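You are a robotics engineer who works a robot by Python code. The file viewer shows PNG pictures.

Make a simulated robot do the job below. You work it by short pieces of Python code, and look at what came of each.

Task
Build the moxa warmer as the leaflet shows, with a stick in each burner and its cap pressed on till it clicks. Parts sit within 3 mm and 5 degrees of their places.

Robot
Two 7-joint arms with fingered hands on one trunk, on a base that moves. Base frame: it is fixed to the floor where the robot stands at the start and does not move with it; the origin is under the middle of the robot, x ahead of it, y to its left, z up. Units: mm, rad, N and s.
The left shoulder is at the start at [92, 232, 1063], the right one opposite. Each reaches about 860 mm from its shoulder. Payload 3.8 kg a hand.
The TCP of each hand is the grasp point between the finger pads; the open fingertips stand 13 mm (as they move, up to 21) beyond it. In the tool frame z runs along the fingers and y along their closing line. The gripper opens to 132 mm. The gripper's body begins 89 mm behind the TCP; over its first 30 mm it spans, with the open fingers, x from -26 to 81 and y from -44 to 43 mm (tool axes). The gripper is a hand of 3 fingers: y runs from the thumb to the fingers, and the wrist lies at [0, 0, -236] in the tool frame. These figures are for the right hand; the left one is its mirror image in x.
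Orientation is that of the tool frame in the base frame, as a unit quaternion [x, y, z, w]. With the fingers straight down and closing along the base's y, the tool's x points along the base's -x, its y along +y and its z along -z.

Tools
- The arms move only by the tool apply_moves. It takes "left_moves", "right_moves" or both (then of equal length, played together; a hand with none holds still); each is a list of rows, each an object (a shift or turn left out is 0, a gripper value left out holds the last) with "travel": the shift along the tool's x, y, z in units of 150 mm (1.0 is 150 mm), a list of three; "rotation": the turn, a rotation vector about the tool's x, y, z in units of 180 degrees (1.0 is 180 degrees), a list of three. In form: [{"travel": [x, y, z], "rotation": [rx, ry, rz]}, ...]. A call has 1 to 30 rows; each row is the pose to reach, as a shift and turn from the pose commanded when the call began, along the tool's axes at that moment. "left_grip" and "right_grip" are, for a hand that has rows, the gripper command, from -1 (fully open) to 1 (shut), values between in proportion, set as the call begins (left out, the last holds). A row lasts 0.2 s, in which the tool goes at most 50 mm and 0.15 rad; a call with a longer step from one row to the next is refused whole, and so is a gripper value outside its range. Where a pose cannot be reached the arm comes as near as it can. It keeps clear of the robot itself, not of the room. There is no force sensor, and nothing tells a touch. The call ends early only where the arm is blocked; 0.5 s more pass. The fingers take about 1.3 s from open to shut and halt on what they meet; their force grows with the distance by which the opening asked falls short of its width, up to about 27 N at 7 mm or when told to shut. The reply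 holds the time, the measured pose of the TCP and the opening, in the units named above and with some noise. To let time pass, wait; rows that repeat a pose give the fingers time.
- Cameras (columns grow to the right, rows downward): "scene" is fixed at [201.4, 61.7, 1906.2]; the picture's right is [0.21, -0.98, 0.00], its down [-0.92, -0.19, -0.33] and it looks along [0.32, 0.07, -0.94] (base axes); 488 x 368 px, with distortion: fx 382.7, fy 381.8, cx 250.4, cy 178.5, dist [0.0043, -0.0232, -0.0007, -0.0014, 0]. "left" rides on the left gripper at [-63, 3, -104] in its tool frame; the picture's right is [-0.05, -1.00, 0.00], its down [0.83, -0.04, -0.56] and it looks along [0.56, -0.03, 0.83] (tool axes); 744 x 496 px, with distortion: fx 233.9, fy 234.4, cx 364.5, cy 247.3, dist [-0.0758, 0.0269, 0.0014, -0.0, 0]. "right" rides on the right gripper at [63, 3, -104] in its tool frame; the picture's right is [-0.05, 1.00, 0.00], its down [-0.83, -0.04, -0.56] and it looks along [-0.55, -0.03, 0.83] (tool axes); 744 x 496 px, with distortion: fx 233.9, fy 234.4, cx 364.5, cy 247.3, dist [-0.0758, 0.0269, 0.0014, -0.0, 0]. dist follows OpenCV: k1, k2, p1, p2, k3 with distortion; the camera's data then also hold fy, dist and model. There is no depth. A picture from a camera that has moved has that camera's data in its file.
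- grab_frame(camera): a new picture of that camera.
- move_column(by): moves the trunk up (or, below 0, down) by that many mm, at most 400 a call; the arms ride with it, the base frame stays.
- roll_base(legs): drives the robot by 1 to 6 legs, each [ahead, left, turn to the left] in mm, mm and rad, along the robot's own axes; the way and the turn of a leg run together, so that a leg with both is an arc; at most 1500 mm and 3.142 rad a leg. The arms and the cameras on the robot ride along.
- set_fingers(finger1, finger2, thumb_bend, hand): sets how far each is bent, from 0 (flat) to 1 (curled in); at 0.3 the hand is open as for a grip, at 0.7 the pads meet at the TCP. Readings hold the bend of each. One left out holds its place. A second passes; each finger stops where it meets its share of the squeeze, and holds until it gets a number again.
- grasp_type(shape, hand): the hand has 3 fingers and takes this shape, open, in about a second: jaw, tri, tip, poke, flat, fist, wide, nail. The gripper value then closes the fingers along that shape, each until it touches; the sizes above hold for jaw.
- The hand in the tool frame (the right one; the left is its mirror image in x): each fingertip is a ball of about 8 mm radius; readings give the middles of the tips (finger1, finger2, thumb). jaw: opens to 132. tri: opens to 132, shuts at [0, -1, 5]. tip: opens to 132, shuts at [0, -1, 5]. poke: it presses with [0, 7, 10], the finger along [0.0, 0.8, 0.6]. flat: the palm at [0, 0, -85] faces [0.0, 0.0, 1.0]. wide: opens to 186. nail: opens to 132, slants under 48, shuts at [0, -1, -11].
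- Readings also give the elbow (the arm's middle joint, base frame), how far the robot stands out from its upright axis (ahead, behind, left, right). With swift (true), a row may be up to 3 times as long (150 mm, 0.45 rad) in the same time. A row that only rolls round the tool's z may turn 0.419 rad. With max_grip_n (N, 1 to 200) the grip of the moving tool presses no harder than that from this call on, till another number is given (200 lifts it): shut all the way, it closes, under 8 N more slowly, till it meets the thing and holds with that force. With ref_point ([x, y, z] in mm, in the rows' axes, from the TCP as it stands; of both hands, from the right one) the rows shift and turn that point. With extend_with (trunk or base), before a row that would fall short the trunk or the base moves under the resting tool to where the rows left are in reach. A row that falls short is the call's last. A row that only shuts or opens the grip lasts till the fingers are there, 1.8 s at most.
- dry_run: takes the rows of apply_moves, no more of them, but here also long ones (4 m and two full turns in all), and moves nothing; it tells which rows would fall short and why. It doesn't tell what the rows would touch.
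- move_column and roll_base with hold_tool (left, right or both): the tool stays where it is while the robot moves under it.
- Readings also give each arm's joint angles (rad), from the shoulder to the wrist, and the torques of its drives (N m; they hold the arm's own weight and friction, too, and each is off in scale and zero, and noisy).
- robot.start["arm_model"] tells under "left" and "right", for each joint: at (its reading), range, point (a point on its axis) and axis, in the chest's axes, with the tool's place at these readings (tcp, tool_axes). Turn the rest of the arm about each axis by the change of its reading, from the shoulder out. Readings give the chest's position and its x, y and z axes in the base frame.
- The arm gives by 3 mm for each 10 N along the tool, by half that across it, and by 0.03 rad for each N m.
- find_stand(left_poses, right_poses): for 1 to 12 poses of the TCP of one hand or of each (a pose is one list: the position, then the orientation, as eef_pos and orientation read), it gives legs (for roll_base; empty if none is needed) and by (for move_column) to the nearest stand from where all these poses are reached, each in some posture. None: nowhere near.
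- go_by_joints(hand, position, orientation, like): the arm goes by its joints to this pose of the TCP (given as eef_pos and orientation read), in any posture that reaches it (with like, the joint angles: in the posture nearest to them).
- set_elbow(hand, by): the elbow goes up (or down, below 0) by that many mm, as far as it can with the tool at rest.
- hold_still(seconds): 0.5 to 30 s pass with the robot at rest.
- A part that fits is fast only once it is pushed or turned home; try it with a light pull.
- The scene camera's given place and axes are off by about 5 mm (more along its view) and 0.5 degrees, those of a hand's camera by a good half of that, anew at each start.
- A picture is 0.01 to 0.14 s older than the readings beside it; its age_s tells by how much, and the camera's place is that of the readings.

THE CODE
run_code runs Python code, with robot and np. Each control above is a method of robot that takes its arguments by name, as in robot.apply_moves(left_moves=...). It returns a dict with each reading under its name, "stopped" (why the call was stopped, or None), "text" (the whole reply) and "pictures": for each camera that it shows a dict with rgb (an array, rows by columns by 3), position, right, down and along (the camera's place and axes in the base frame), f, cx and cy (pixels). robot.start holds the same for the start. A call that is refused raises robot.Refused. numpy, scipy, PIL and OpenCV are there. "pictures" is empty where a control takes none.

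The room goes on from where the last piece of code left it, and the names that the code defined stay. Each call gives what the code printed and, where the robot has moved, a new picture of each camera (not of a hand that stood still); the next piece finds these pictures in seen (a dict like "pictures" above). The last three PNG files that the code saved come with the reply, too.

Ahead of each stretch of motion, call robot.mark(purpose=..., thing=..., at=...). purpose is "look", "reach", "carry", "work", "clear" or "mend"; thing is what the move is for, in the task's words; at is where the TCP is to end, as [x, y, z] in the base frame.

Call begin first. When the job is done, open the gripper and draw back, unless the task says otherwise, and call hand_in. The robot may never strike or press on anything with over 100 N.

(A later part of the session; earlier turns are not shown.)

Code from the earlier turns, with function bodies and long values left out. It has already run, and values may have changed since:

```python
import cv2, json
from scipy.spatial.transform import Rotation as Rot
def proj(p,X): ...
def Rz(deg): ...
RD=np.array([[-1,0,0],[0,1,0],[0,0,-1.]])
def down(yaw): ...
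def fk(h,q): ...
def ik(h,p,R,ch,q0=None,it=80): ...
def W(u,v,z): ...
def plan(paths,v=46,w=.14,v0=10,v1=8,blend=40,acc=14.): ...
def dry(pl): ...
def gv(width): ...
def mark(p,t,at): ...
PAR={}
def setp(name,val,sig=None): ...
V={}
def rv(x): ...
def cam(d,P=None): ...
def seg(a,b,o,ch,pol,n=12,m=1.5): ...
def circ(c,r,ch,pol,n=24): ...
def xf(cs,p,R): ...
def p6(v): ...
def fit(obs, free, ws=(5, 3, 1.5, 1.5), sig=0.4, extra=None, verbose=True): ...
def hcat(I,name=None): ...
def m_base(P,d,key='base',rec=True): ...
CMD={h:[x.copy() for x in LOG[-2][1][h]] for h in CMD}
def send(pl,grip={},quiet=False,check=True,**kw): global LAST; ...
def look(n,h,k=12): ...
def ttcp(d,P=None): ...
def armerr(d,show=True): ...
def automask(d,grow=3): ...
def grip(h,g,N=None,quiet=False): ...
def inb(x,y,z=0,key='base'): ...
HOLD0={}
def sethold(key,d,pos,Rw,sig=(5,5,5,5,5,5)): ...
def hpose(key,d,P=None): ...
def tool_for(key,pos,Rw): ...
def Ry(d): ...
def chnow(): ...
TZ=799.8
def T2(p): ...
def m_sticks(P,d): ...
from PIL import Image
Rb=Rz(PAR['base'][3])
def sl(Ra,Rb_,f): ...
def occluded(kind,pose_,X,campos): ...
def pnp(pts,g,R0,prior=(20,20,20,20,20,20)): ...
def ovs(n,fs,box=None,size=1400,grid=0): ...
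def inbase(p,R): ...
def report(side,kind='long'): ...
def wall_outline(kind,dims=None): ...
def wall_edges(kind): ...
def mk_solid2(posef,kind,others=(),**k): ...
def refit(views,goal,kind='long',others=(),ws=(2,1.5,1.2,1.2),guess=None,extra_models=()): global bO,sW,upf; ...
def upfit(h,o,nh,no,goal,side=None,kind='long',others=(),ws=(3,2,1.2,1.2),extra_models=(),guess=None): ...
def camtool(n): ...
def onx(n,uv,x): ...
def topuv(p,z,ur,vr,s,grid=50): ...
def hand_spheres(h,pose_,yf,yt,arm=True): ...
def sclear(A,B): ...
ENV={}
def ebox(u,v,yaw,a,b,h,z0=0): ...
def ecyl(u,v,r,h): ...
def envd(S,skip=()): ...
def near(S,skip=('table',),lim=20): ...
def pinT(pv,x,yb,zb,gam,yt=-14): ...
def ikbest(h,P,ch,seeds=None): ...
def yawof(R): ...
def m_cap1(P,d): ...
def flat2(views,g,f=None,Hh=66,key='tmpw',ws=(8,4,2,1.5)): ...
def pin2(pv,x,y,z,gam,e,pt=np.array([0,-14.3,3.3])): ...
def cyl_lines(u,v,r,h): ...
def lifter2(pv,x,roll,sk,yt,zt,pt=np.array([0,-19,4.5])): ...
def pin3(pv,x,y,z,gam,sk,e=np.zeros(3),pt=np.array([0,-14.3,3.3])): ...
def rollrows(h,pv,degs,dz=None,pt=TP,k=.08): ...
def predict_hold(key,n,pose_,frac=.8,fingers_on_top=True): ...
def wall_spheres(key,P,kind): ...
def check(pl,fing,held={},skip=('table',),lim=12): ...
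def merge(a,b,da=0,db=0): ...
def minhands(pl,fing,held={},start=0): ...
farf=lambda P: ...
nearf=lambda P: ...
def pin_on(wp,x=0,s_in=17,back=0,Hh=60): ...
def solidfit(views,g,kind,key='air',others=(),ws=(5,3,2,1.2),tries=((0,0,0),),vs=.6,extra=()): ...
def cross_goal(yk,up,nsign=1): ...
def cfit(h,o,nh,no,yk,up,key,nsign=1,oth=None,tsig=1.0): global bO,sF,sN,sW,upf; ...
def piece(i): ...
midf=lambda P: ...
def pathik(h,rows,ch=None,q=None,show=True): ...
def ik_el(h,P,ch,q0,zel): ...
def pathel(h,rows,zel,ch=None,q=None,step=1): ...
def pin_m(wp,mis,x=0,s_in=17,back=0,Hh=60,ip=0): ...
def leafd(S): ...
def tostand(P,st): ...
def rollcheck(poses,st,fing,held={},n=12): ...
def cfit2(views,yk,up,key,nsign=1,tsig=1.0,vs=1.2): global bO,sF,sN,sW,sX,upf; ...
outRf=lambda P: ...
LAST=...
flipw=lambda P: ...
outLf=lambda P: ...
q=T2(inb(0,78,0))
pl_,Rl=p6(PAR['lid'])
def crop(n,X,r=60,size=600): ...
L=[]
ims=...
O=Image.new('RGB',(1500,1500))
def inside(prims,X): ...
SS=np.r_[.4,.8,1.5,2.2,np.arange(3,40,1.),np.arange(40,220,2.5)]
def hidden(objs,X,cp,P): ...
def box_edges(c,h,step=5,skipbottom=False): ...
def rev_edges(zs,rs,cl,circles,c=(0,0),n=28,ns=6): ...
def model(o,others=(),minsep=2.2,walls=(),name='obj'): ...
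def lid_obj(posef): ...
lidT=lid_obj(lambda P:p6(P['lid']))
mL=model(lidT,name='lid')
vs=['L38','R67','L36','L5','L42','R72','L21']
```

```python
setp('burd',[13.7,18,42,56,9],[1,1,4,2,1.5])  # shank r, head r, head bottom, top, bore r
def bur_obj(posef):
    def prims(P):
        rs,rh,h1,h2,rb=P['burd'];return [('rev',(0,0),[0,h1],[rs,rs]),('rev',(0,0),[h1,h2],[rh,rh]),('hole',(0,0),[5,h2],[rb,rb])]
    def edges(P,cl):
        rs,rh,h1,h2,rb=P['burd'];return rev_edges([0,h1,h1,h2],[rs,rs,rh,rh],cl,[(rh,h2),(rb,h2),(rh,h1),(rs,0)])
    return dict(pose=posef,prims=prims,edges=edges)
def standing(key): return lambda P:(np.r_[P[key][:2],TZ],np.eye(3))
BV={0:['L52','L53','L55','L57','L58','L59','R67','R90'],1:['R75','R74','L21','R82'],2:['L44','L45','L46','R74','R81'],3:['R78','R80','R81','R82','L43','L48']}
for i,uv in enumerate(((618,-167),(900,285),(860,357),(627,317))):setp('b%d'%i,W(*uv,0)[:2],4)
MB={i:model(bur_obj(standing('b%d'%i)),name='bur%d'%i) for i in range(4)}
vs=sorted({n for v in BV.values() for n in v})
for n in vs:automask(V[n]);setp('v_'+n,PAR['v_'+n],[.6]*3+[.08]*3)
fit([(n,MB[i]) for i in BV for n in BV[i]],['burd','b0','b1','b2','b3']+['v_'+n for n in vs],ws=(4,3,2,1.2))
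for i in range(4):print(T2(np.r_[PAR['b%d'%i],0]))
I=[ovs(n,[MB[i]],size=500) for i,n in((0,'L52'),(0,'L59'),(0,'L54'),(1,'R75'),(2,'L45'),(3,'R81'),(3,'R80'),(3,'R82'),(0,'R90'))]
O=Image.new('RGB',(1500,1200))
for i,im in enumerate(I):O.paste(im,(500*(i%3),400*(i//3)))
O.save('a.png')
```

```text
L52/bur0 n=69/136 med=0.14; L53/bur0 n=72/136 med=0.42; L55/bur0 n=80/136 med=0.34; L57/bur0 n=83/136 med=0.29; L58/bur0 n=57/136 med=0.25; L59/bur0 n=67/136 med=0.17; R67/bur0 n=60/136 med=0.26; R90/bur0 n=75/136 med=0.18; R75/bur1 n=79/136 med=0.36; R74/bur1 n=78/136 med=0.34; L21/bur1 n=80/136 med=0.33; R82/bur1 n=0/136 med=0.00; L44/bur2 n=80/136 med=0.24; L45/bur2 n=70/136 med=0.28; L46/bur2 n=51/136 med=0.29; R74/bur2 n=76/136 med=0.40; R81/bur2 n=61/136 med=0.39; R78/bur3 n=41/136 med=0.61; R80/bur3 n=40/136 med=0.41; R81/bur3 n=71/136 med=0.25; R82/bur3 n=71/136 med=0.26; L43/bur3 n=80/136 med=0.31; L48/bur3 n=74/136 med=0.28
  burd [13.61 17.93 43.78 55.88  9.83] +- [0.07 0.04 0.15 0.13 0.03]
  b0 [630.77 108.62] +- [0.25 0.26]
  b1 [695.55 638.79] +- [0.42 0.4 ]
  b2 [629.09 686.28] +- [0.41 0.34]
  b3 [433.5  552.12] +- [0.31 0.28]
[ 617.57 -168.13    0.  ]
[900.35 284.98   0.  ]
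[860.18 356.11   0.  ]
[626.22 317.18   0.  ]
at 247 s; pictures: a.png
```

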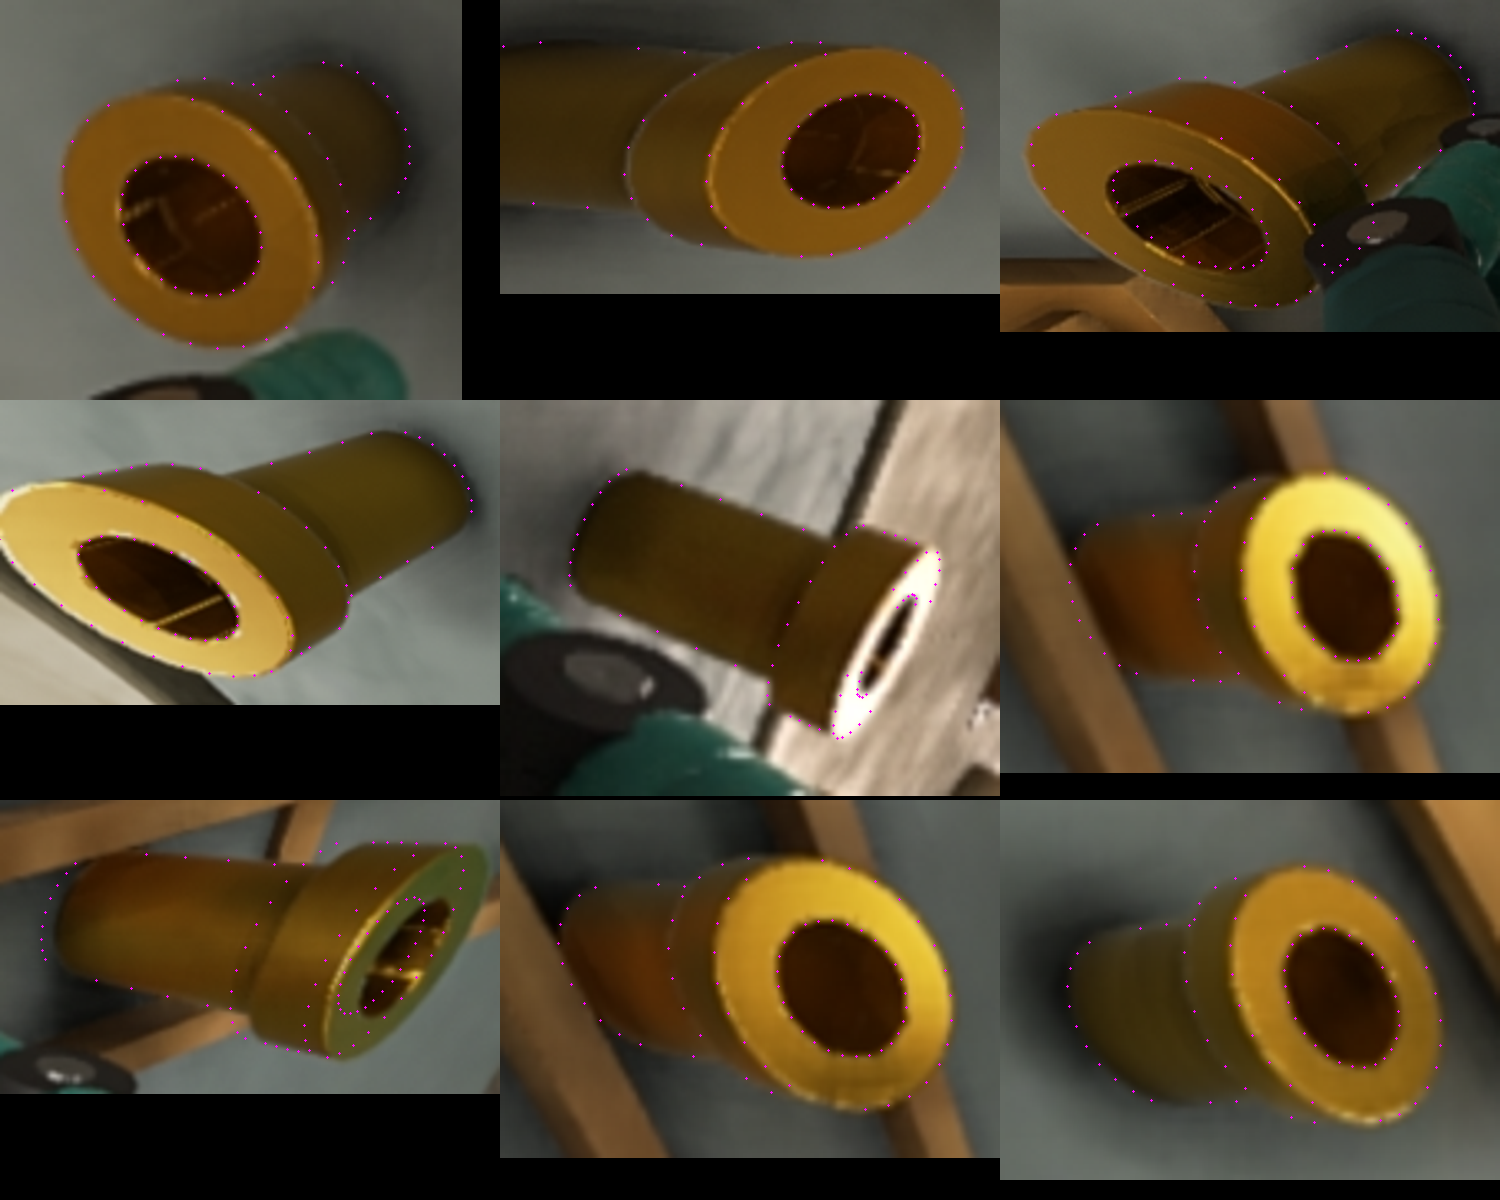

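```python
CU=[(450,19),(763.5,225),(562,437),(411,266)]
def bestviews(X,k=6,maxel=90,minel=0):
    L=[]
    for n,d in V.items():
        if n[0] in'LR' and n!='Ltmp':
            c=cam(d);v=X-c['position'];dist=np.linalg.norm(v);u=proj(c,np.array([X]))[0];el=np.degrees(np.arcsin(-v[2]/dist))
            if v@c['along']>0 and 15<u[0]<730 and 10<u[1]<400 and minel<=el<=maxel:
                px=d['rgb'][int(u[1]),int(u[0])].astype(int)
                if px[0]>1.5*px[1]:L.append((round(dist),n,round(el)))
    return sorted(L)[:k]
for uv in CU:print(uv,bestviews(W(*uv,TZ+14),9),'low',bestviews(W(*uv,TZ+14),5,maxel=30))
ims=[crop(n,W(*CU[i],TZ+12),24,375) for i in range(4) for _,n,_ in (bestviews(W(*CU[i],TZ+14),2)+bestviews(W(*CU[i],TZ+14),2,maxel=35))]
O=Image.new('RGB',(1500,1500))
for i,im in enumerate(ims):O.paste(im,(375*(i%4),375*(i//4)))
O.save('a.png')
hcat([Image.fromarray(V['R86']['rgb'][170:320,540:744]).resize((816,600),Image.BICUBIC),Image.fromarray(V['R59']['rgb'][0:1,0:1]),Image.fromarray(V['R74']['rgb'][90:330,0:220]).resize((660,720),Image.BICUBIC)]).save('b.png')
```

```text
(450, 19) [(278, 'L37', 24), (322, 'L4', 44), (332, 'L62', 29), (354, 'L5', 40), (367, 'L61', 37), (379, 'L60', 39), (390, 'L9', 43), (391, 'L10', 43), (409, 'L21', 30)] low [(278, 'L37', 24), (332, 'L62', 29), (422, 'R70', 30), (633, 'L43', 22), (647, 'R52', 12)]
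(763.5, 225) [(154, 'L22', 54), (182, 'L30', 36), (183, 'L31', 36), (185, 'L28', 36), (185, 'L29', 37), (187, 'L27', 37), (195, 'L25', 35), (205, 'R59', 24), (210, 'L21', 79)] low [(205, 'R59', 24), (211, 'R60', 24), (228, 'R58', 22), (479, 'L43', 29), (618, 'R90', 24)]
(562, 437) [(218, 'L2', 72), (282, 'L43', 56), (309, 'L1', 66), (320, 'R82', 45), (365, 'R81', 42), (414, 'L5', 33), (436, 'R74', 33), (1059, 'R52', 8), (1059, 'R53', 8)] low [(1059, 'R52', 8), (1059, 'R53', 8), (1059, 'R54', 8), (1059, 'R55', 8)]
(411, 266) [(246, 'L3', 34), (263, 'L2', 52), (314, 'L1', 64), (433, 'L43', 33), (526, 'L0', 49)] low []
at 247 s; pictures: a.png, b.png
```

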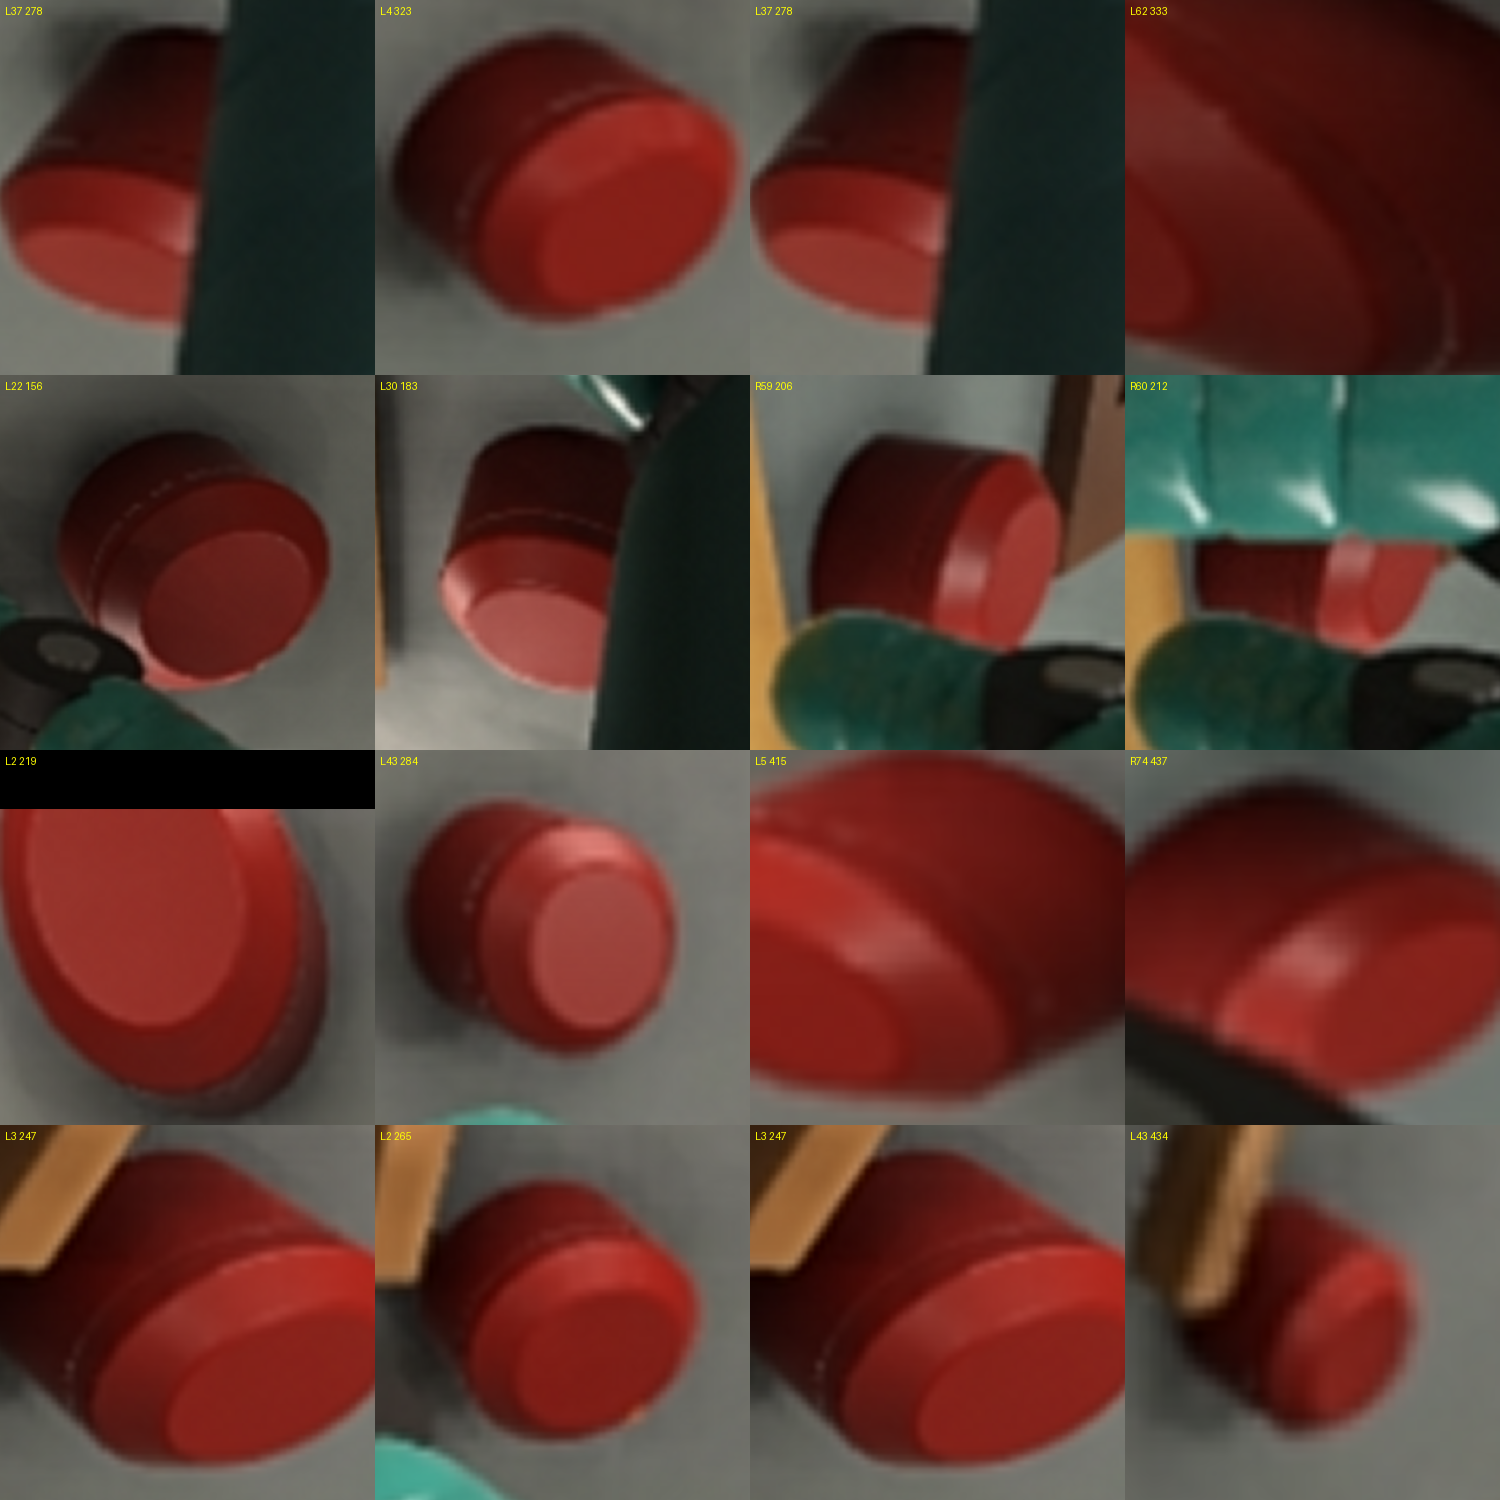

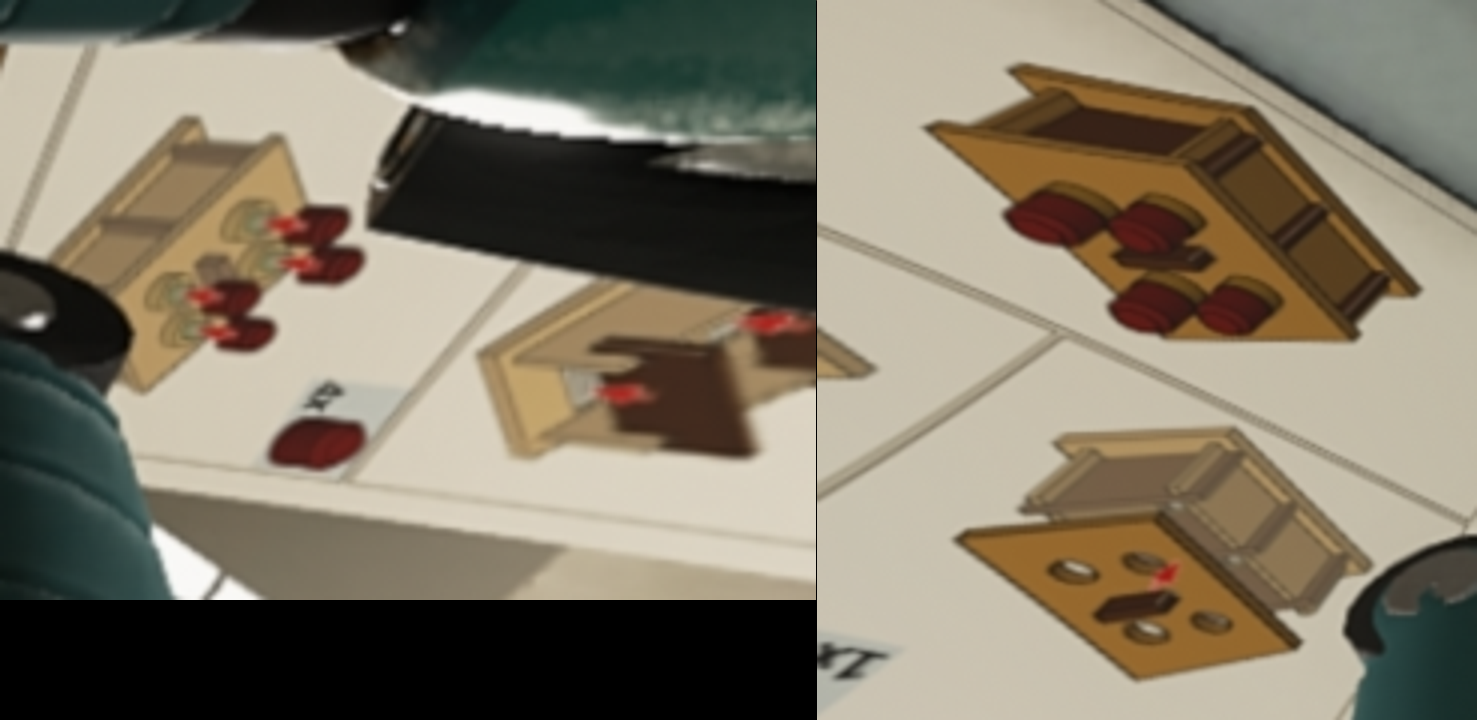

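```python
setp('cpd',[17,19,12,24],[1,2,1,2])  # r, shoulder height, top r, height
def cap_obj(posef):
    def prims(P):
        r,h1,rt,h2=P['cpd'];return [('rev',(0,0),[0,h1,h2],[r,r,rt])]
    def edges(P,cl):
        r,h1,rt,h2=P['cpd'];return rev_edges([0,h1,h2],[r,r,rt],cl,[(rt,h2),(r,h1),(r,0)])
    return dict(pose=posef,prims=prims,edges=edges)
CV={0:['L4','L5','L60','L61','L36','R70'],1:['L22','L21','R74','R82','L48','L49'],2:['L43','R81','R82','R74','L1'],3:['L2','L3','L1','L43']}
for i,uv in enumerate(CU):setp('c%d'%i,W(*uv,0)[:2],4)
MC={i:model(cap_obj(standing('c%d'%i)),name='cap%d'%i) for i in range(4)}
vs=sorted({n for v in CV.values() for n in v})
for n in vs:automask(V[n]);setp('v_'+n,PAR['v_'+n],[.6]*3+[.08]*3)
fit([(n,MC[i]) for i in CV for n in CV[i]],['cpd','c0','c1','c2','c3']+['v_'+n for n in vs],ws=(4,3,2,1.2))
for i in range(4):print(T2(np.r_[PAR['c%d'%i],0]))
I=[ovs(n,[MC[i]],size=375) for i,n in((0,'L4'),(0,'L61'),(1,'L22'),(1,'R82'),(2,'L43'),(2,'R82'),(3,'L2'),(3,'L3'))]
O=Image.new('RGB',(1500,620))
for i,im in enumerate(I):O.paste(im,(375*(i%4),310*(i//4)))
O.save('a.png')
```

```text
L4/cap0 n=46/108 med=0.11; L5/cap0 n=42/108 med=0.15; L60/cap0 n=55/108 med=0.14; L61/cap0 n=55/108 med=0.08; L36/cap0 n=1/108 med=1.34; R70/cap0 n=40/108 med=0.15; L22/cap1 n=46/108 med=0.19; L21/cap1 n=54/108 med=0.21; R74/cap1 n=41/108 med=0.09; R82/cap1 n=53/108 med=0.09; L48/cap1 n=56/108 med=0.18; L49/cap1 n=55/108 med=0.14; L43/cap2 n=47/108 med=0.15; R81/cap2 n=52/108 med=0.19; R82/cap2 n=51/108 med=0.21; R74/cap2 n=50/108 med=0.15; L1/cap2 n=64/108 med=0.17; L2/cap3 n=44/108 med=0.13; L3/cap3 n=53/108 med=0.11; L1/cap3 n=38/108 med=0.07; L43/cap3 n=54/108 med=0.16
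  cpd [16.64 21.14 11.68 26.09] +- [0.04 0.12 0.05 0.12]
  c0 [400.33 208.56] +- [0.39 0.48]
  c1 [597.51 526.03] +- [0.28 0.28]
  c2 [324.63 635.52] +- [0.3  0.32]
  c3 [259.32 415.42] +- [0.34 0.43]
[450.97  19.83   0.  ]
[763.84 224.23   0.  ]
[562.8  438.78   0.  ]
[410.58 266.9    0.  ]
at 247 s; pictures: a.png
```

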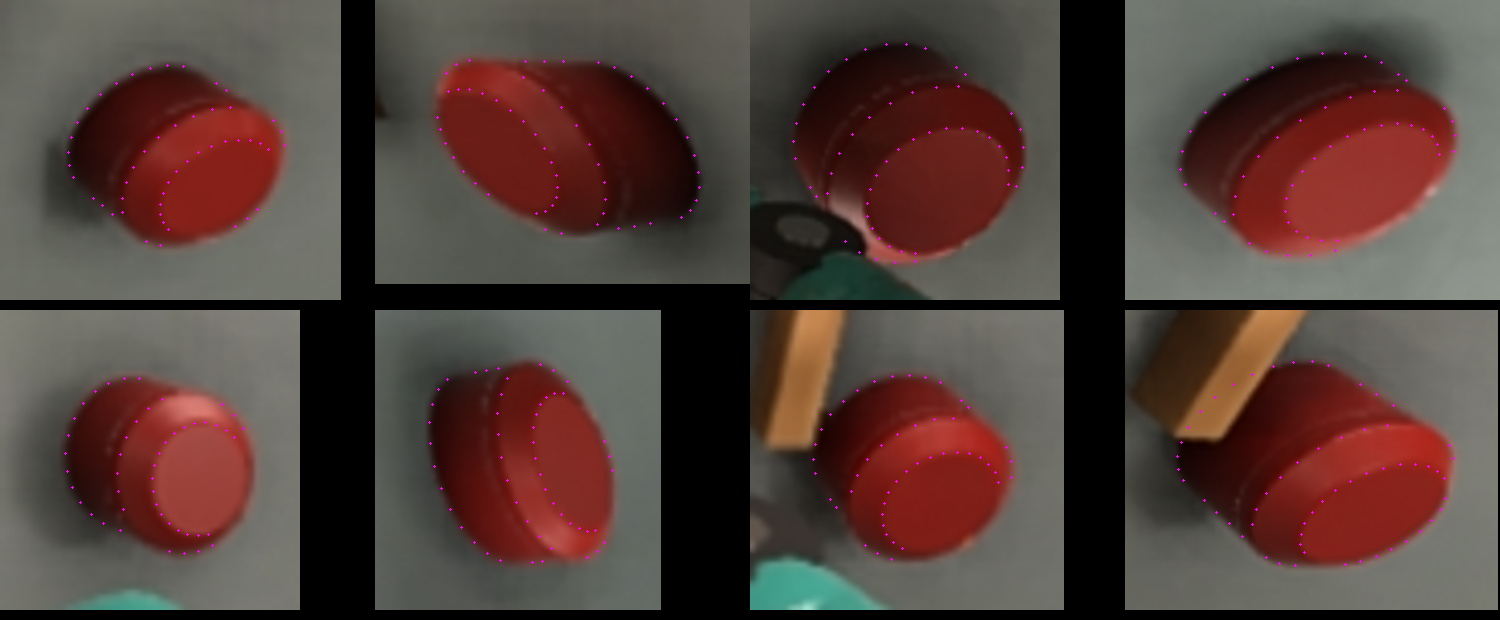

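```python
for i in range(4):
    q=T2(np.r_[PAR['b%d'%i],0]);ENV['bur%d'%i]=ecyl(q[0],q[1],18,56);q=T2(np.r_[PAR['c%d'%i],0]);ENV['cap%d'%i]=ecyl(q[0],q[1],16.7,26)
ENV['handle']=ebox(602.8,-28,0,12,49,35)
def arm_spheres(h,q,ch):
    pts=fk(h,q)[2]@ch[1].T+ch[0];sh,el,wr=pts[1],pts[3],pts[5]
    return np.array([np.r_[sh+(el-sh)*f,68] for f in np.linspace(.3,1,5)]+[np.r_[el+(wr-el)*f,62-14*f] for f in np.linspace(.15,1,7)])
def fullcheck(pl,fing,held={},skip=('table',),lim=10,show=True):
    ch=chnow();q={h:np.array(LAST[h+'_joint angles']) for h in('left','right')};n=len(next(iter(pl.values())));arm=[];hd=[];env={};mg={'left':9,'right':9};ez={'left':2000,'right':2000}
    for i in range(n):
        S={};A={}
        for h in('left','right'):
            P=pl[h][i] if h in pl else CMD[h]
            if h in pl:q[h],e,m,el=ik(h,*P,ch,q[h],it=20);mg[h]=min(mg[h],m if e<1 else -e);ez[h]=min(ez[h],el[2])
            f=fing[h](i) if callable(fing[h]) else fing[h];S[h]=hand_spheres(h,P,*f);A[h]=arm_spheres(h,q[h],ch)
            parts=[('',S[h]),('arm',A[h])]
            if h in held:Wl=held[h](P);parts.append(('held',Wl));S[h]=np.r_[S[h],Wl]
            if h in pl:
                for nm,Z in parts:
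                    for k,v in near(Z,skip if nm!='arm' else(),lim if nm!='arm' else 35).items():
                        kk=h[0]+nm+':'+k
                        if v<env.get(kk,(99,))[0]:env[kk]=(v,i)
        hd.append(float(sclear(S['left'],S['right'])[0]));arm.append(float(min(sclear(np.r_[A['left'],S['left']],A['right'])[0],sclear(A['left'],S['right'])[0])))
    if show:print(n,'rows; hands',min(hd),int(np.argmin(hd)),'arms',min(arm),int(np.argmin(arm)),'margins',{k:round(float(v),2) for k,v in mg.items()},'elbow z',{k:round(float(v)) for k,v in ez.items()},env)
    return min(hd),min(arm),env
def uvd(y): return down(25+y)
BG=np.array([0,-2.0,4.6])   # where the axis of a round part passes, at tip height
def over(xy,z,y,pt=BG): R=uvd(y);return np.r_[xy[0],xy[1],z]-R@pt,R
p,R=CMD['left'];pr,Rr=CMD['right'];pl_,Rl=p6(PAR['lid'])
LB=over(PAR['b2'],TZ+56+22,59)
wl=[(p+[0,0,60],R),(W(600,0,TZ+150),sl(R,LB[1],.5)),(W(830,320,TZ+125),LB[1]),LB]
RL=over(pl_,pl_[2]+18+22,90.2,pt=np.array([0,-.7,4.6]))
wr=[(W(600,-130,TZ+135),sl(Rr,RL[1],.85)),(RL[0]+[0,0,35],RL[1]),RL]
a=plan({'left':wl},v1=6,blend=[30,80,30]);b=plan({'right':wr},v1=6,blend=[50,25]);print(len(a['left']),len(b['right']))
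for dl in(6,8):
    pl=merge(a,b,0,dl);fullcheck(pl,{'left':(32,-33),'right':(28,-29)},skip=('table','outL'))
r=dry(pl)
```

```text
20 12
20 rows; hands 108.2 1 arms 136.7 0 margins {'left': 0.27, 'right': 0.36} elbow z {'left': 1101, 'right': 1000} {}
20 rows; hands 108.2 1 arms 136.7 0 margins {'left': 0.27, 'right': 0.36} elbow z {'left': 1101, 'right': 1000} {}
20 rows: every row is in reach
left fingertips at the last pose, as now bent (base frame): [[619.0, 699.0, 877.0], [616.0, 676.0, 877.0], [638.0, 685.0, 878.0]]
right fingertips at the last pose, as now bent (base frame): [[533.0, 204.0, 856.0], [523.0, 226.0, 857.0], [592.0, 245.0, 858.0]]
at 247 s; pictures: scene
```

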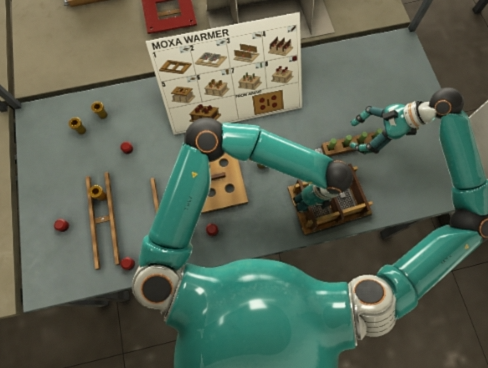

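```python
pl=merge(a,b,0,7)
mark('clear','outer cross wall',p+[0,0,60])
grip('left',gv(50),quiet=True);print(LAST['left_fingertips'])
mark('reach','lid',RL[0])
send(pl,grip={'right':gv(34)})
look('R95','right',6);look('L63','left',6)
def vfit(n,models,free,vs=1.2,ws=(5,3,1.5,1.2),verbose=1):
    ns=[n] if isinstance(n,str) else n
    for k in ns:automask(V[k]);setp('v_'+k,np.zeros(6),[vs]*3+[.12]*3)
    return fit([(k,m) for k in ns for m in models],list(free)+['v_'+k for k in ns],ws=ws,verbose=verbose)
def tipsin(n,pose):
    tp,tR=ttcp(V[n]);return (np.array(V[n]['tips'])@tR.T+tp-pose[0])@pose[1]
vfit('R95',[mL],[]);eR,_=armerr(V['R95']);print(tipsin('R95',p6(PAR['lid'])))
setp('b2',PAR['b2'],.4);setp('b1',PAR['b1'],.4);vfit('L63',[MB[1],MB[2]],['b1','b2']);eL,_=armerr(V['L63']);print(tipsin('L63',standing('b2')(PAR)))
hcat([ovs('R95',[mL],box=(100,0,644,400),size=800),ovs('L63',[MB[1],MB[2]],box=(200,100,600,400),size=700)]).save('a.png')
```

```text
[[-11.8, 32.8, 6.2], [12.2, 31.5, 5.2], [-0.3, -34.6, 3.4]]
left pos [626.3 688.  882.7] dp [-0.8   1.51  0.3 ] drot [ 0.17  0.15 -0.  ] w 49.0 tips [[-12.3, 33.2, 6.6], [12.2, 31.5, 5.2], [-0.3, -34.6, 3.4]] q [ 2.3   1.64 -1.86  0.91 -1.23  1.59 -0.48] tau [10.52, 0.1, 5.29, -2.01, 0.01, 0.04, -0.04]
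right pos [557.2 230.2 861.8] dp [-0.31  1.15  0.38] drot [ 0.1  -0.06  0.22] w 32.6 tips [[11.8, 25.5, 5.0], [-12.2, 25.1, 5.3], [-0.3, -26.3, 4.6]] q [ 2.27  0.24 -1.19  1.37  1.64 -1.71 -1.87] tau [13.85, 5.12, 5.82, -0.17, 0.06, 0.04, 0.08]
R95 cam-tcp [558.01 229.45 861.29] -cmd [ 0.5   0.4  -0.13] [ 0.1  -0.11  0.2 ]
L63 cam-tcp [626.69 688.65 882.63] -cmd [-0.41  2.17  0.23] [ 0.17 -0.06 -0.03]
R95/lid n=134/288 med=0.37
R95 true [556.62 230.34 861.37] err [-0.89  1.29 -0.05] [ 0.14 -0.12  0.19]
[[-26.39 -10.35  39.46]
 [-26.09  13.66  39.19]
 [ 25.35   1.96  40.03]]
L63/bur1 n=7/136 med=0.32; L63/bur2 n=73/136 med=0.32
  b1 [695.45 638.65] +- [0.35 0.37]
  b2 [629.06 686.37] +- [0.34 0.35]
L63 true [628.05 689.04 883.23] err [0.95 2.55 0.83] [ 0.16 -0.1   0.  ]
[[-32.73  18.39  76.82]
 [-33.6   -6.16  78.15]
 [ 33.44  -0.64  80.08]]
at 253 s; pictures: scene, right, left, a.png
```

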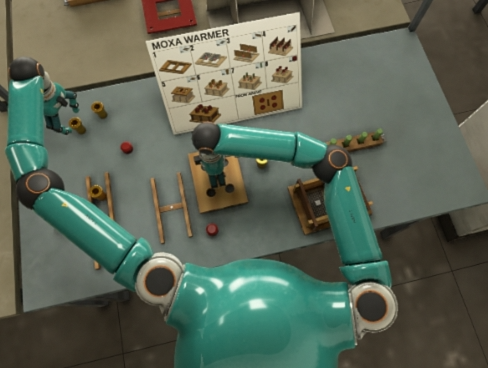

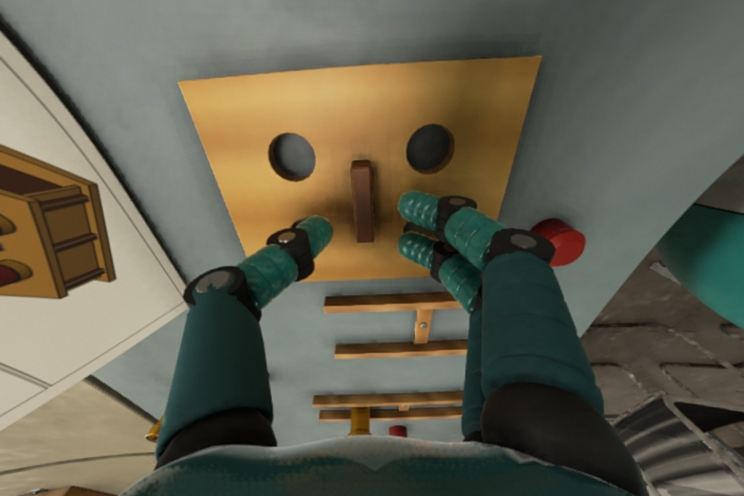

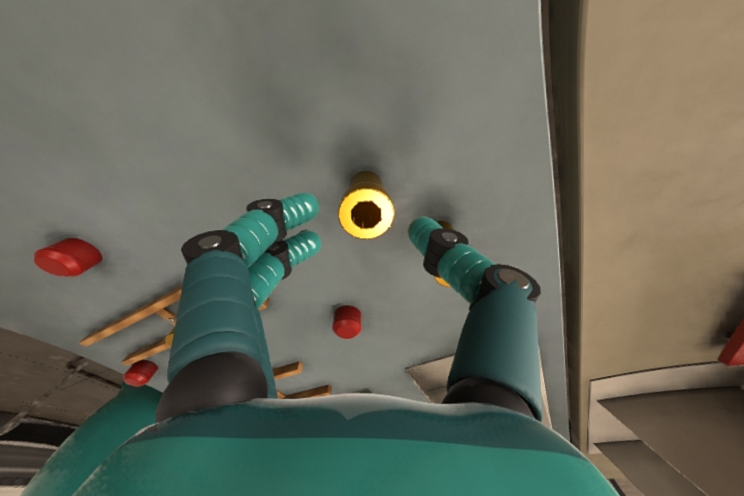

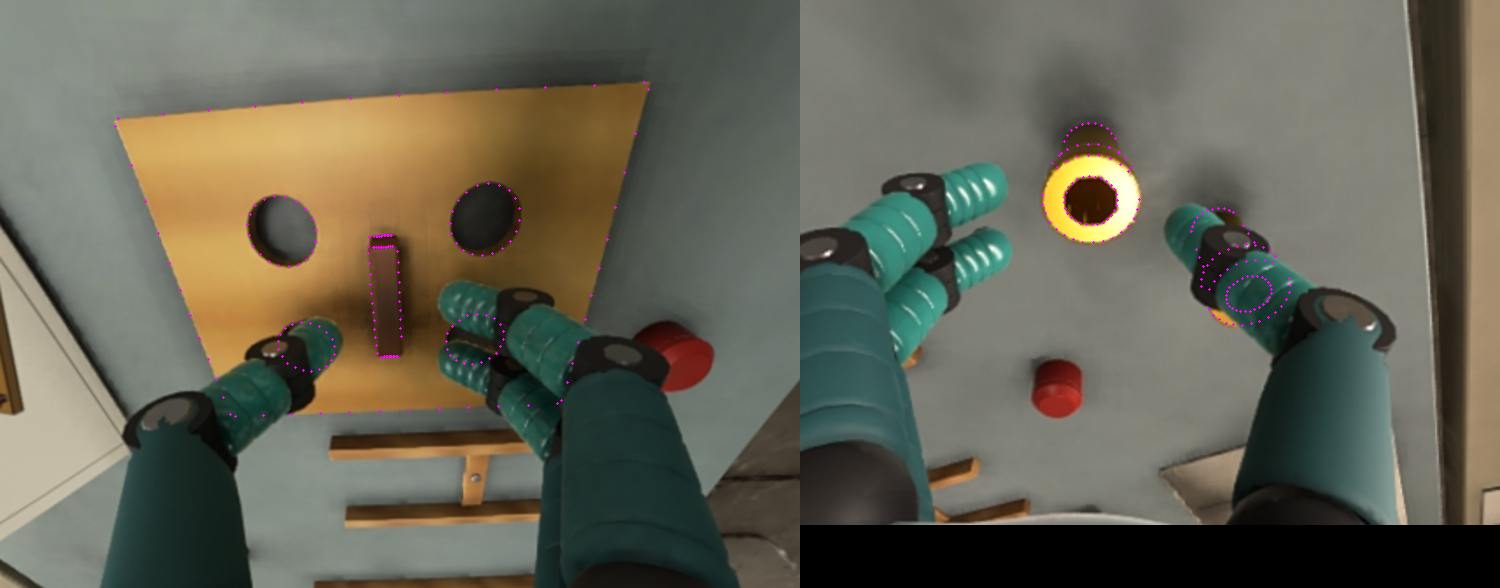

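```python
G_L=over(PAR['b2'],TZ+51.4,59);G_L=(G_L[0]-eL,G_L[1]);G_R=over(pl_,pl_[2]+10.6,90.2,pt=np.array([0,-.7,4.6]));G_R=(G_R[0]-eR,G_R[1])
pl=plan({'left':[(G_L[0]+[0,0,14],G_L[1]),G_L],'right':[(G_R[0]+[0,0,14],G_R[1]),G_R]},v=14,v0=8,v1=3,blend=6)
mark('reach','lid',G_R[0])
send(pl,quiet=True)
grip({'left':1,'right':1},None,N=14)
look('R96','right',4);look('L64','left',4)
vfit('R96',[mL],[],ws=(3,1.5,1.2));armerr(V['R96']);print(tipsin('R96',p6(PAR['lid'])))
sethold('hR',V['R96'],*p6(PAR['lid']),sig=(2,2,2,3,3,3))
vfit('L64',[MB[2]],[],ws=(3,1.5,1.2));armerr(V['L64']);print(tipsin('L64',standing('b2')(PAR)))
sethold('hL',V['L64'],*standing('b2')(PAR),sig=(2,2,2,3,3,.01))
hcat([ovs('R96',[mL],box=(100,0,644,400),size=800),ovs('L64',[MB[2]],box=(280,140,460,300),size=700)]).save('a.png')
```

```text
left pos [626.2 685.3 855.5] dp [0.08 1.27 0.53] drot [ 0.01  0.16 -0.  ] w 26.9 tips [[-12.2, 21.8, 5.1], [11.6, 22.4, 5.3], [0.7, -23.0, 3.8]] q [ 2.24  1.65 -1.86  0.96 -1.21  1.52 -0.45] tau [10.3, 0.85, 5.24, -1.87, 0.01, -0.04, 0.06]
right pos [559.2 227.1 832. ] dp [ 0.79 -0.66 -0.07] drot [ 0.1  -0.06  0.22] w 5.4 tips [[11.7, 11.5, 5.5], [-12.3, 12.1, 5.1], [0.6, -10.9, 4.0]] q [ 2.21  0.24 -1.22  1.4   1.6  -1.68 -1.87] tau [14.28, 3.62, 5.79, -0.26, 0.05, -0.01, 0.05]
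R96 cam-tcp [559.66 228.01 832.55] -cmd [1.26 0.25 0.48] [ 0.06 -0.09  0.12]
L64 cam-tcp [626.33 686.35 855.01] -cmd [0.21 2.33 0.05] [-0.    0.04 -0.11]
R96/lid n=117/288 med=0.37
R96 true [559.5  228.69 831.95] err [ 1.09  0.93 -0.12] [ 0.06 -0.03 -0.04]
[[-10.55 -12.87   9.61]
 [-11.15  11.13  10.02]
 [ 11.85  -1.77  11.13]]
L64/bur2 n=30/136 med=0.48
L64 true [628.45 686.61 855.13] err [2.33 2.59 0.16] [ 0.01 -0.02 -0.09]
[[-20.99  14.69  50.23]
 [-24.11  -8.91  50.02]
 [ 22.19  -2.89  51.54]]
at 255 s; pictures: scene, right, left, a.png
```

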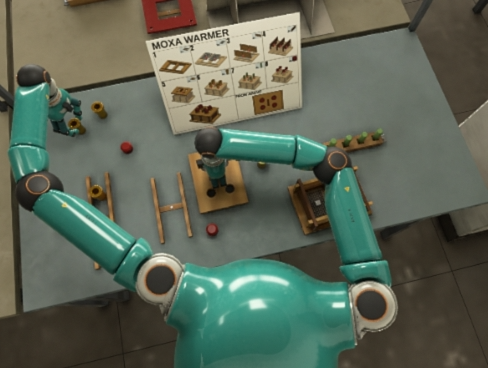

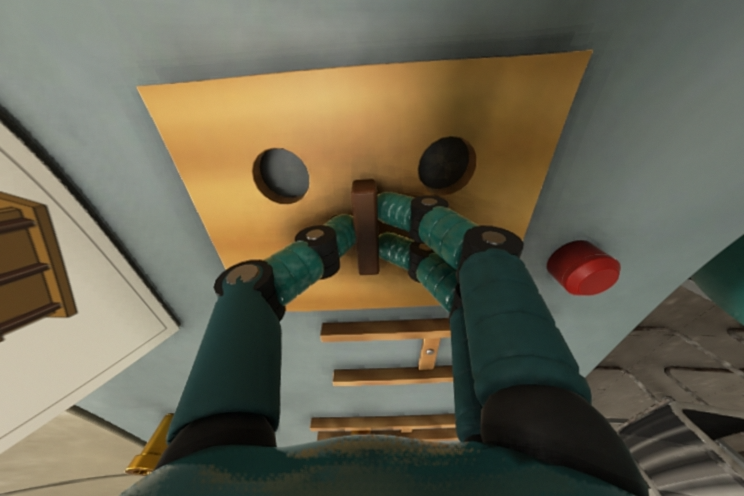

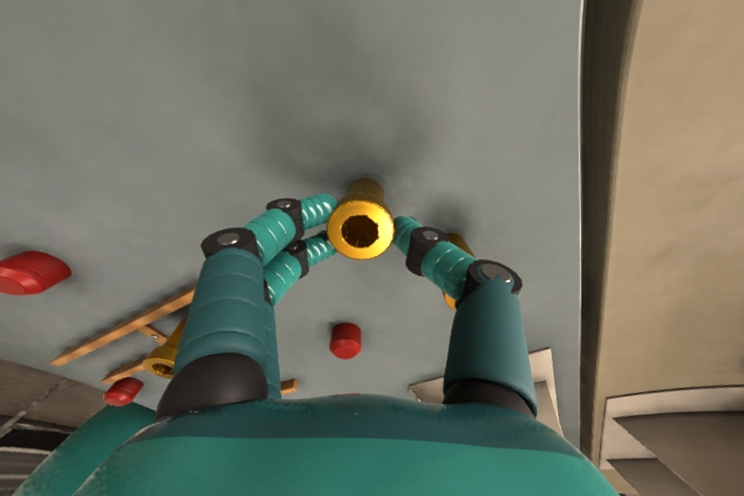

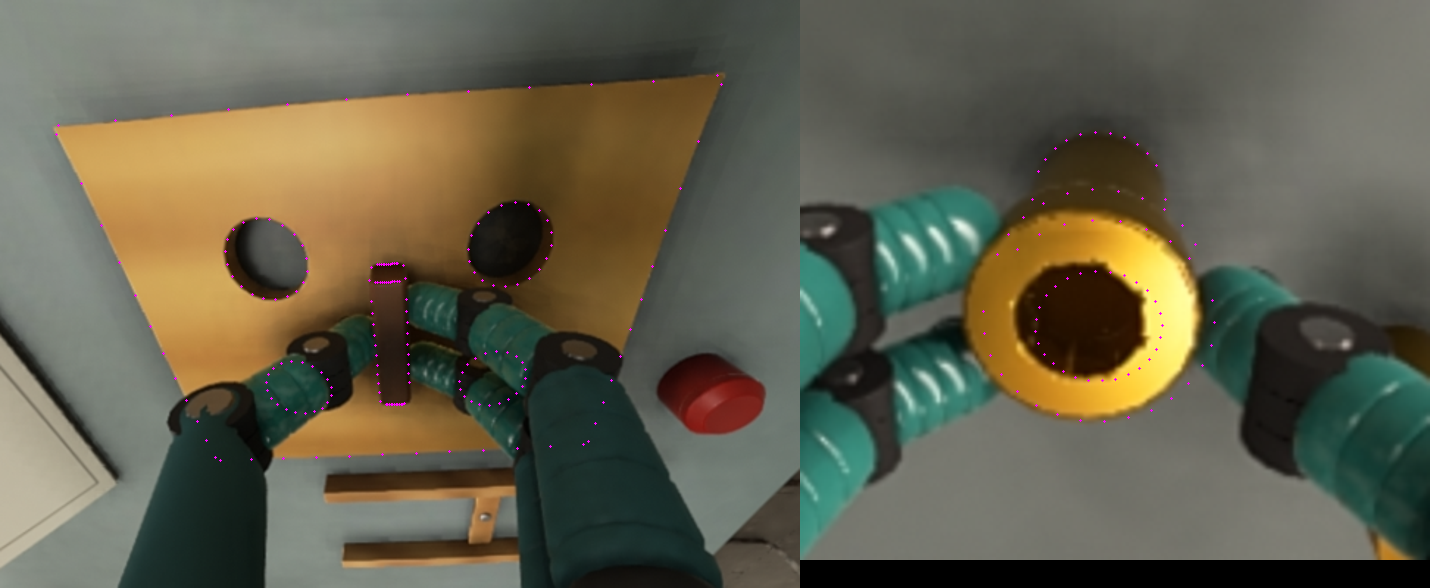

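```python
def automask2(d,close=5,grow=2):
    f=d['rgb'].astype(np.float32);m=((f[...,1]-f[...,0]>14)&(f[...,2]-f[...,0]>10)&(f[...,1]>1.25*f[...,0])).astype(np.uint8)
    m=cv2.morphologyEx(m,cv2.MORPH_OPEN,np.ones((3,3)));big=cv2.morphologyEx(m,cv2.MORPH_CLOSE,cv2.getStructuringElement(cv2.MORPH_ELLIPSE,(33,33)))
    grey=(f.max(2)-f.min(2)<.3*f.max(2))&(f.max(2)<110)
    m=m|(big&cv2.morphologyEx(grey.astype(np.uint8),cv2.MORPH_OPEN,np.ones((5,5))))
    d['mask']=cv2.dilate(m,np.ones((2*grow+1,2*grow+1)))
def heldpose(key,n): return lambda P:hpose(key,V[n],P)
automask2(V['L64']);setp('v_L64',np.zeros(6),.01);sethold('hL',V['L64'],*standing('b2')(PAR),sig=(1.5,1.5,.5,5,5,.01))
PAR['hL'][3:5]=(Rot.from_matrix(Ry(-3.5)).as_rotvec(degrees=True))[:2]
mH=model(bur_obj(heldpose('hL','L64')),name='held');fit([('L64',mH)],['hL'],ws=(4,2,1.2,1.2))
hp=hpose('hL',V['L64']);print(hp[0]-standing('b2')(PAR)[0],hp[1][:,2]);print(tipsin('L64',hp))
ovs('L64',[mH],box=(280,140,460,300),size=700).save('a.png')
BG=np.array([0,1.5,4.6])
LIDZ=60+9.6
def lid_goal(up,dx=0,dy=0): return inb(dx,dy,LIDZ+up),Rb@Rz(-90)
HRg=tool_for('hR',*lid_goal(20));print(yawof(HRg[1])-25)
ENV.pop('lid');ENV.pop('handle');ENV.pop('bur2')
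def pts_spheres(key,P,X,r): return np.c_[(X@(HOLD0[key]@rv(PAR[key][3:])).T+PAR[key][:3])@P[1].T+P[0],np.broadcast_to(r,len(X))]
XL=np.array([[x,y,-8.5] for x in np.linspace(-88,88,9) for y in np.linspace(-65,65,7)]);XB=np.array([[0,0,z] for z in(13,25,38,45)])
held={'right':lambda P:pts_spheres('hR',P,XL,9),'left':lambda P:pts_spheres('hL',P,XB,np.array([14,14,18,18]))}
p,R=CMD['left'];pr,Rr=CMD['right']
LO=(W(520,-75,TZ+135),Rz(25+70)@Ry(35)@RD);print(T2(LO[0]+LO[1]@[-63,3,-104]),LO[1][:,2]@Rz(25))
wr=[(pr+[0,0,100],Rr),(W(480,-300,TZ+122),sl(Rr,HRg[1],.85)),(HRg[0]+[0,0,8],HRg[1]),HRg];wl=[(p+[0,0,75],R),(W(650,100,TZ+145),sl(R,LO[1],.7)),LO]
b=plan({'right':wr},v=36,w=.12,v1=4,blend=[35,30,5]);a=plan({'left':wl},v=36,blend=[35,60]);print(len(a['left']),len(b['right']))
pl=merge(a,b,2,0);fullcheck(pl,{'left':(22,-23),'right':(12,-11)},held,lim=15);r=dry(pl)
```

```text
L64/held n=66/136 med=0.33
  hL [ 0.26 -0.76 55.13 -1.55 -3.05 -0.  ] +- [0.28 0.3  0.38 0.3  0.35 0.01]
[-2.03 -0.35  0.09] [-0.05  0.03  1.  ]
[[-18.38  13.41  51.47]
 [-21.53 -10.18  50.8 ]
 [ 24.79  -4.18  49.97]]
4.0492980518681705
[555.23  30.57 983.86] [-0.2  -0.54 -0.82]
19 18
21 rows; hands 123.9 20 arms 176.2 3 margins {'left': 0.1, 'right': 0.27} elbow z {'left': 1093, 'right': 1071} {'rheld:midw': (12.3, 17), 'rheld:farw': (13.1, 17), 'rheld:nearw': (13.1, 17), 'rheld:outR': (13.1, 17), 'rheld:outL': (13.1, 17)}
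21 rows: every row is in reach
left fingertips at the last pose, as now bent (base frame): [[480.0, 156.0, 923.0], [482.0, 137.0, 938.0], [526.0, 152.0, 932.0]]
right fingertips at the last pose, as now bent (base frame): [[542.0, -108.0, 911.0], [563.0, -96.0, 912.0], [564.0, -122.0, 913.0]]
at 255 s; pictures: scene, a.png
```

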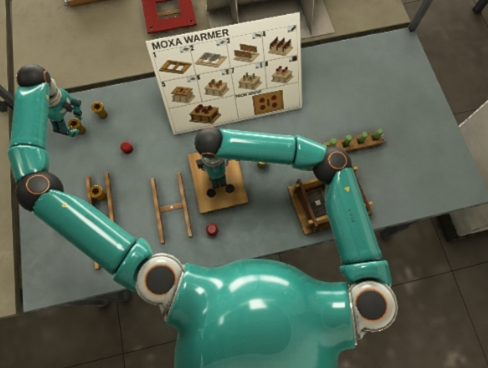

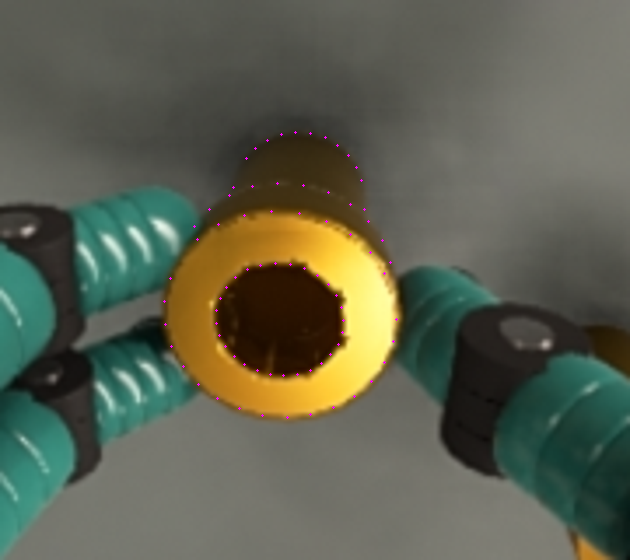

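```python
LO=(W(510,-130,TZ+140),uvd(20))
wl=[(p+[0,0,75],R),(W(650,100,TZ+145),sl(R,LO[1],.6)),LO];a=plan({'left':wl},v=40,blend=[35,60]);print(len(a['left']),len(b['right']))
pl=merge(a,b,2,0);mh,ma,_=fullcheck(pl,{'left':(22,-23),'right':(12,-11)},held,lim=15);r=dry(pl);assert 'every row' in r['text'] and mh>30 and ma>30
mark('carry','lid',HRg[0])
send(pl)
look('R97','right',8);look('L65','left',8)
lidH=lid_obj(heldpose('hR','R97'));mHR=model(lidH,name='lidH')
ovs('R97',[mHR,m_sticks],box=(0,0,744,496),size=1100).save('a.png');ovs('L65',[mHR,m_base],box=(420,20,744,400),size=1100).save('b.png')
```

```text
19 18
21 rows; hands 83.5 20 arms 117.1 20 margins {'left': 0.26, 'right': 0.27} elbow z {'left': 1093, 'right': 1071} {'rheld:midw': (12.3, 17), 'rheld:farw': (13.1, 17), 'rheld:nearw': (13.1, 17), 'rheld:outR': (13.1, 17), 'rheld:outL': (13.1, 17)}
21 rows: every row is in reach
left fingertips at the last pose, as now bent (base frame): [[510.0, 122.0, 934.0], [493.0, 105.0, 935.0], [533.0, 82.0, 936.0]]
right fingertips at the last pose, as now bent (base frame): [[542.0, -108.0, 911.0], [563.0, -96.0, 912.0], [564.0, -122.0, 913.0]]
left pos [517.3  97.5 940.2] dp [ 0.14 -0.22  0.4 ] drot [ 0.06  0.15 -0.08] w 25.9 tips [[-11.6, 21.9, 5.1], [12.4, 20.7, 4.7], [-0.8, -21.6, 3.2]] q [ 2.63  1.   -1.5   2.1  -1.02  1.45  0.74] tau [12.36, 2.42, 5.45, -2.78, -0.02, -0.21, 0.03]
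right pos [ 558.5 -112.9  917.1] dp [ 0.26 -0.58  0.42] drot [0.02 0.06 0.13] w 5.4 tips [[11.7, 11.5, 5.5], [-12.1, 12.8, 4.8], [0.6, -10.9, 4.0]] q [ 2.18  1.37 -1.12  2.24  1.98 -1.69 -0.58] tau [10.12, 2.3, 5.25, -2.47, 0.06, 0.08, 0.07]
R97 cam-tcp [ 558.92 -111.72  918.03] -cmd [0.68 0.6  1.34] [0.12 0.11 0.07]
L65 cam-tcp [516.92  98.11 938.98] -cmd [-0.24  0.4  -0.82] [ 0.12  0.23 -0.12]
at 260 s; pictures: scene, right, left, a.png, b.png
```

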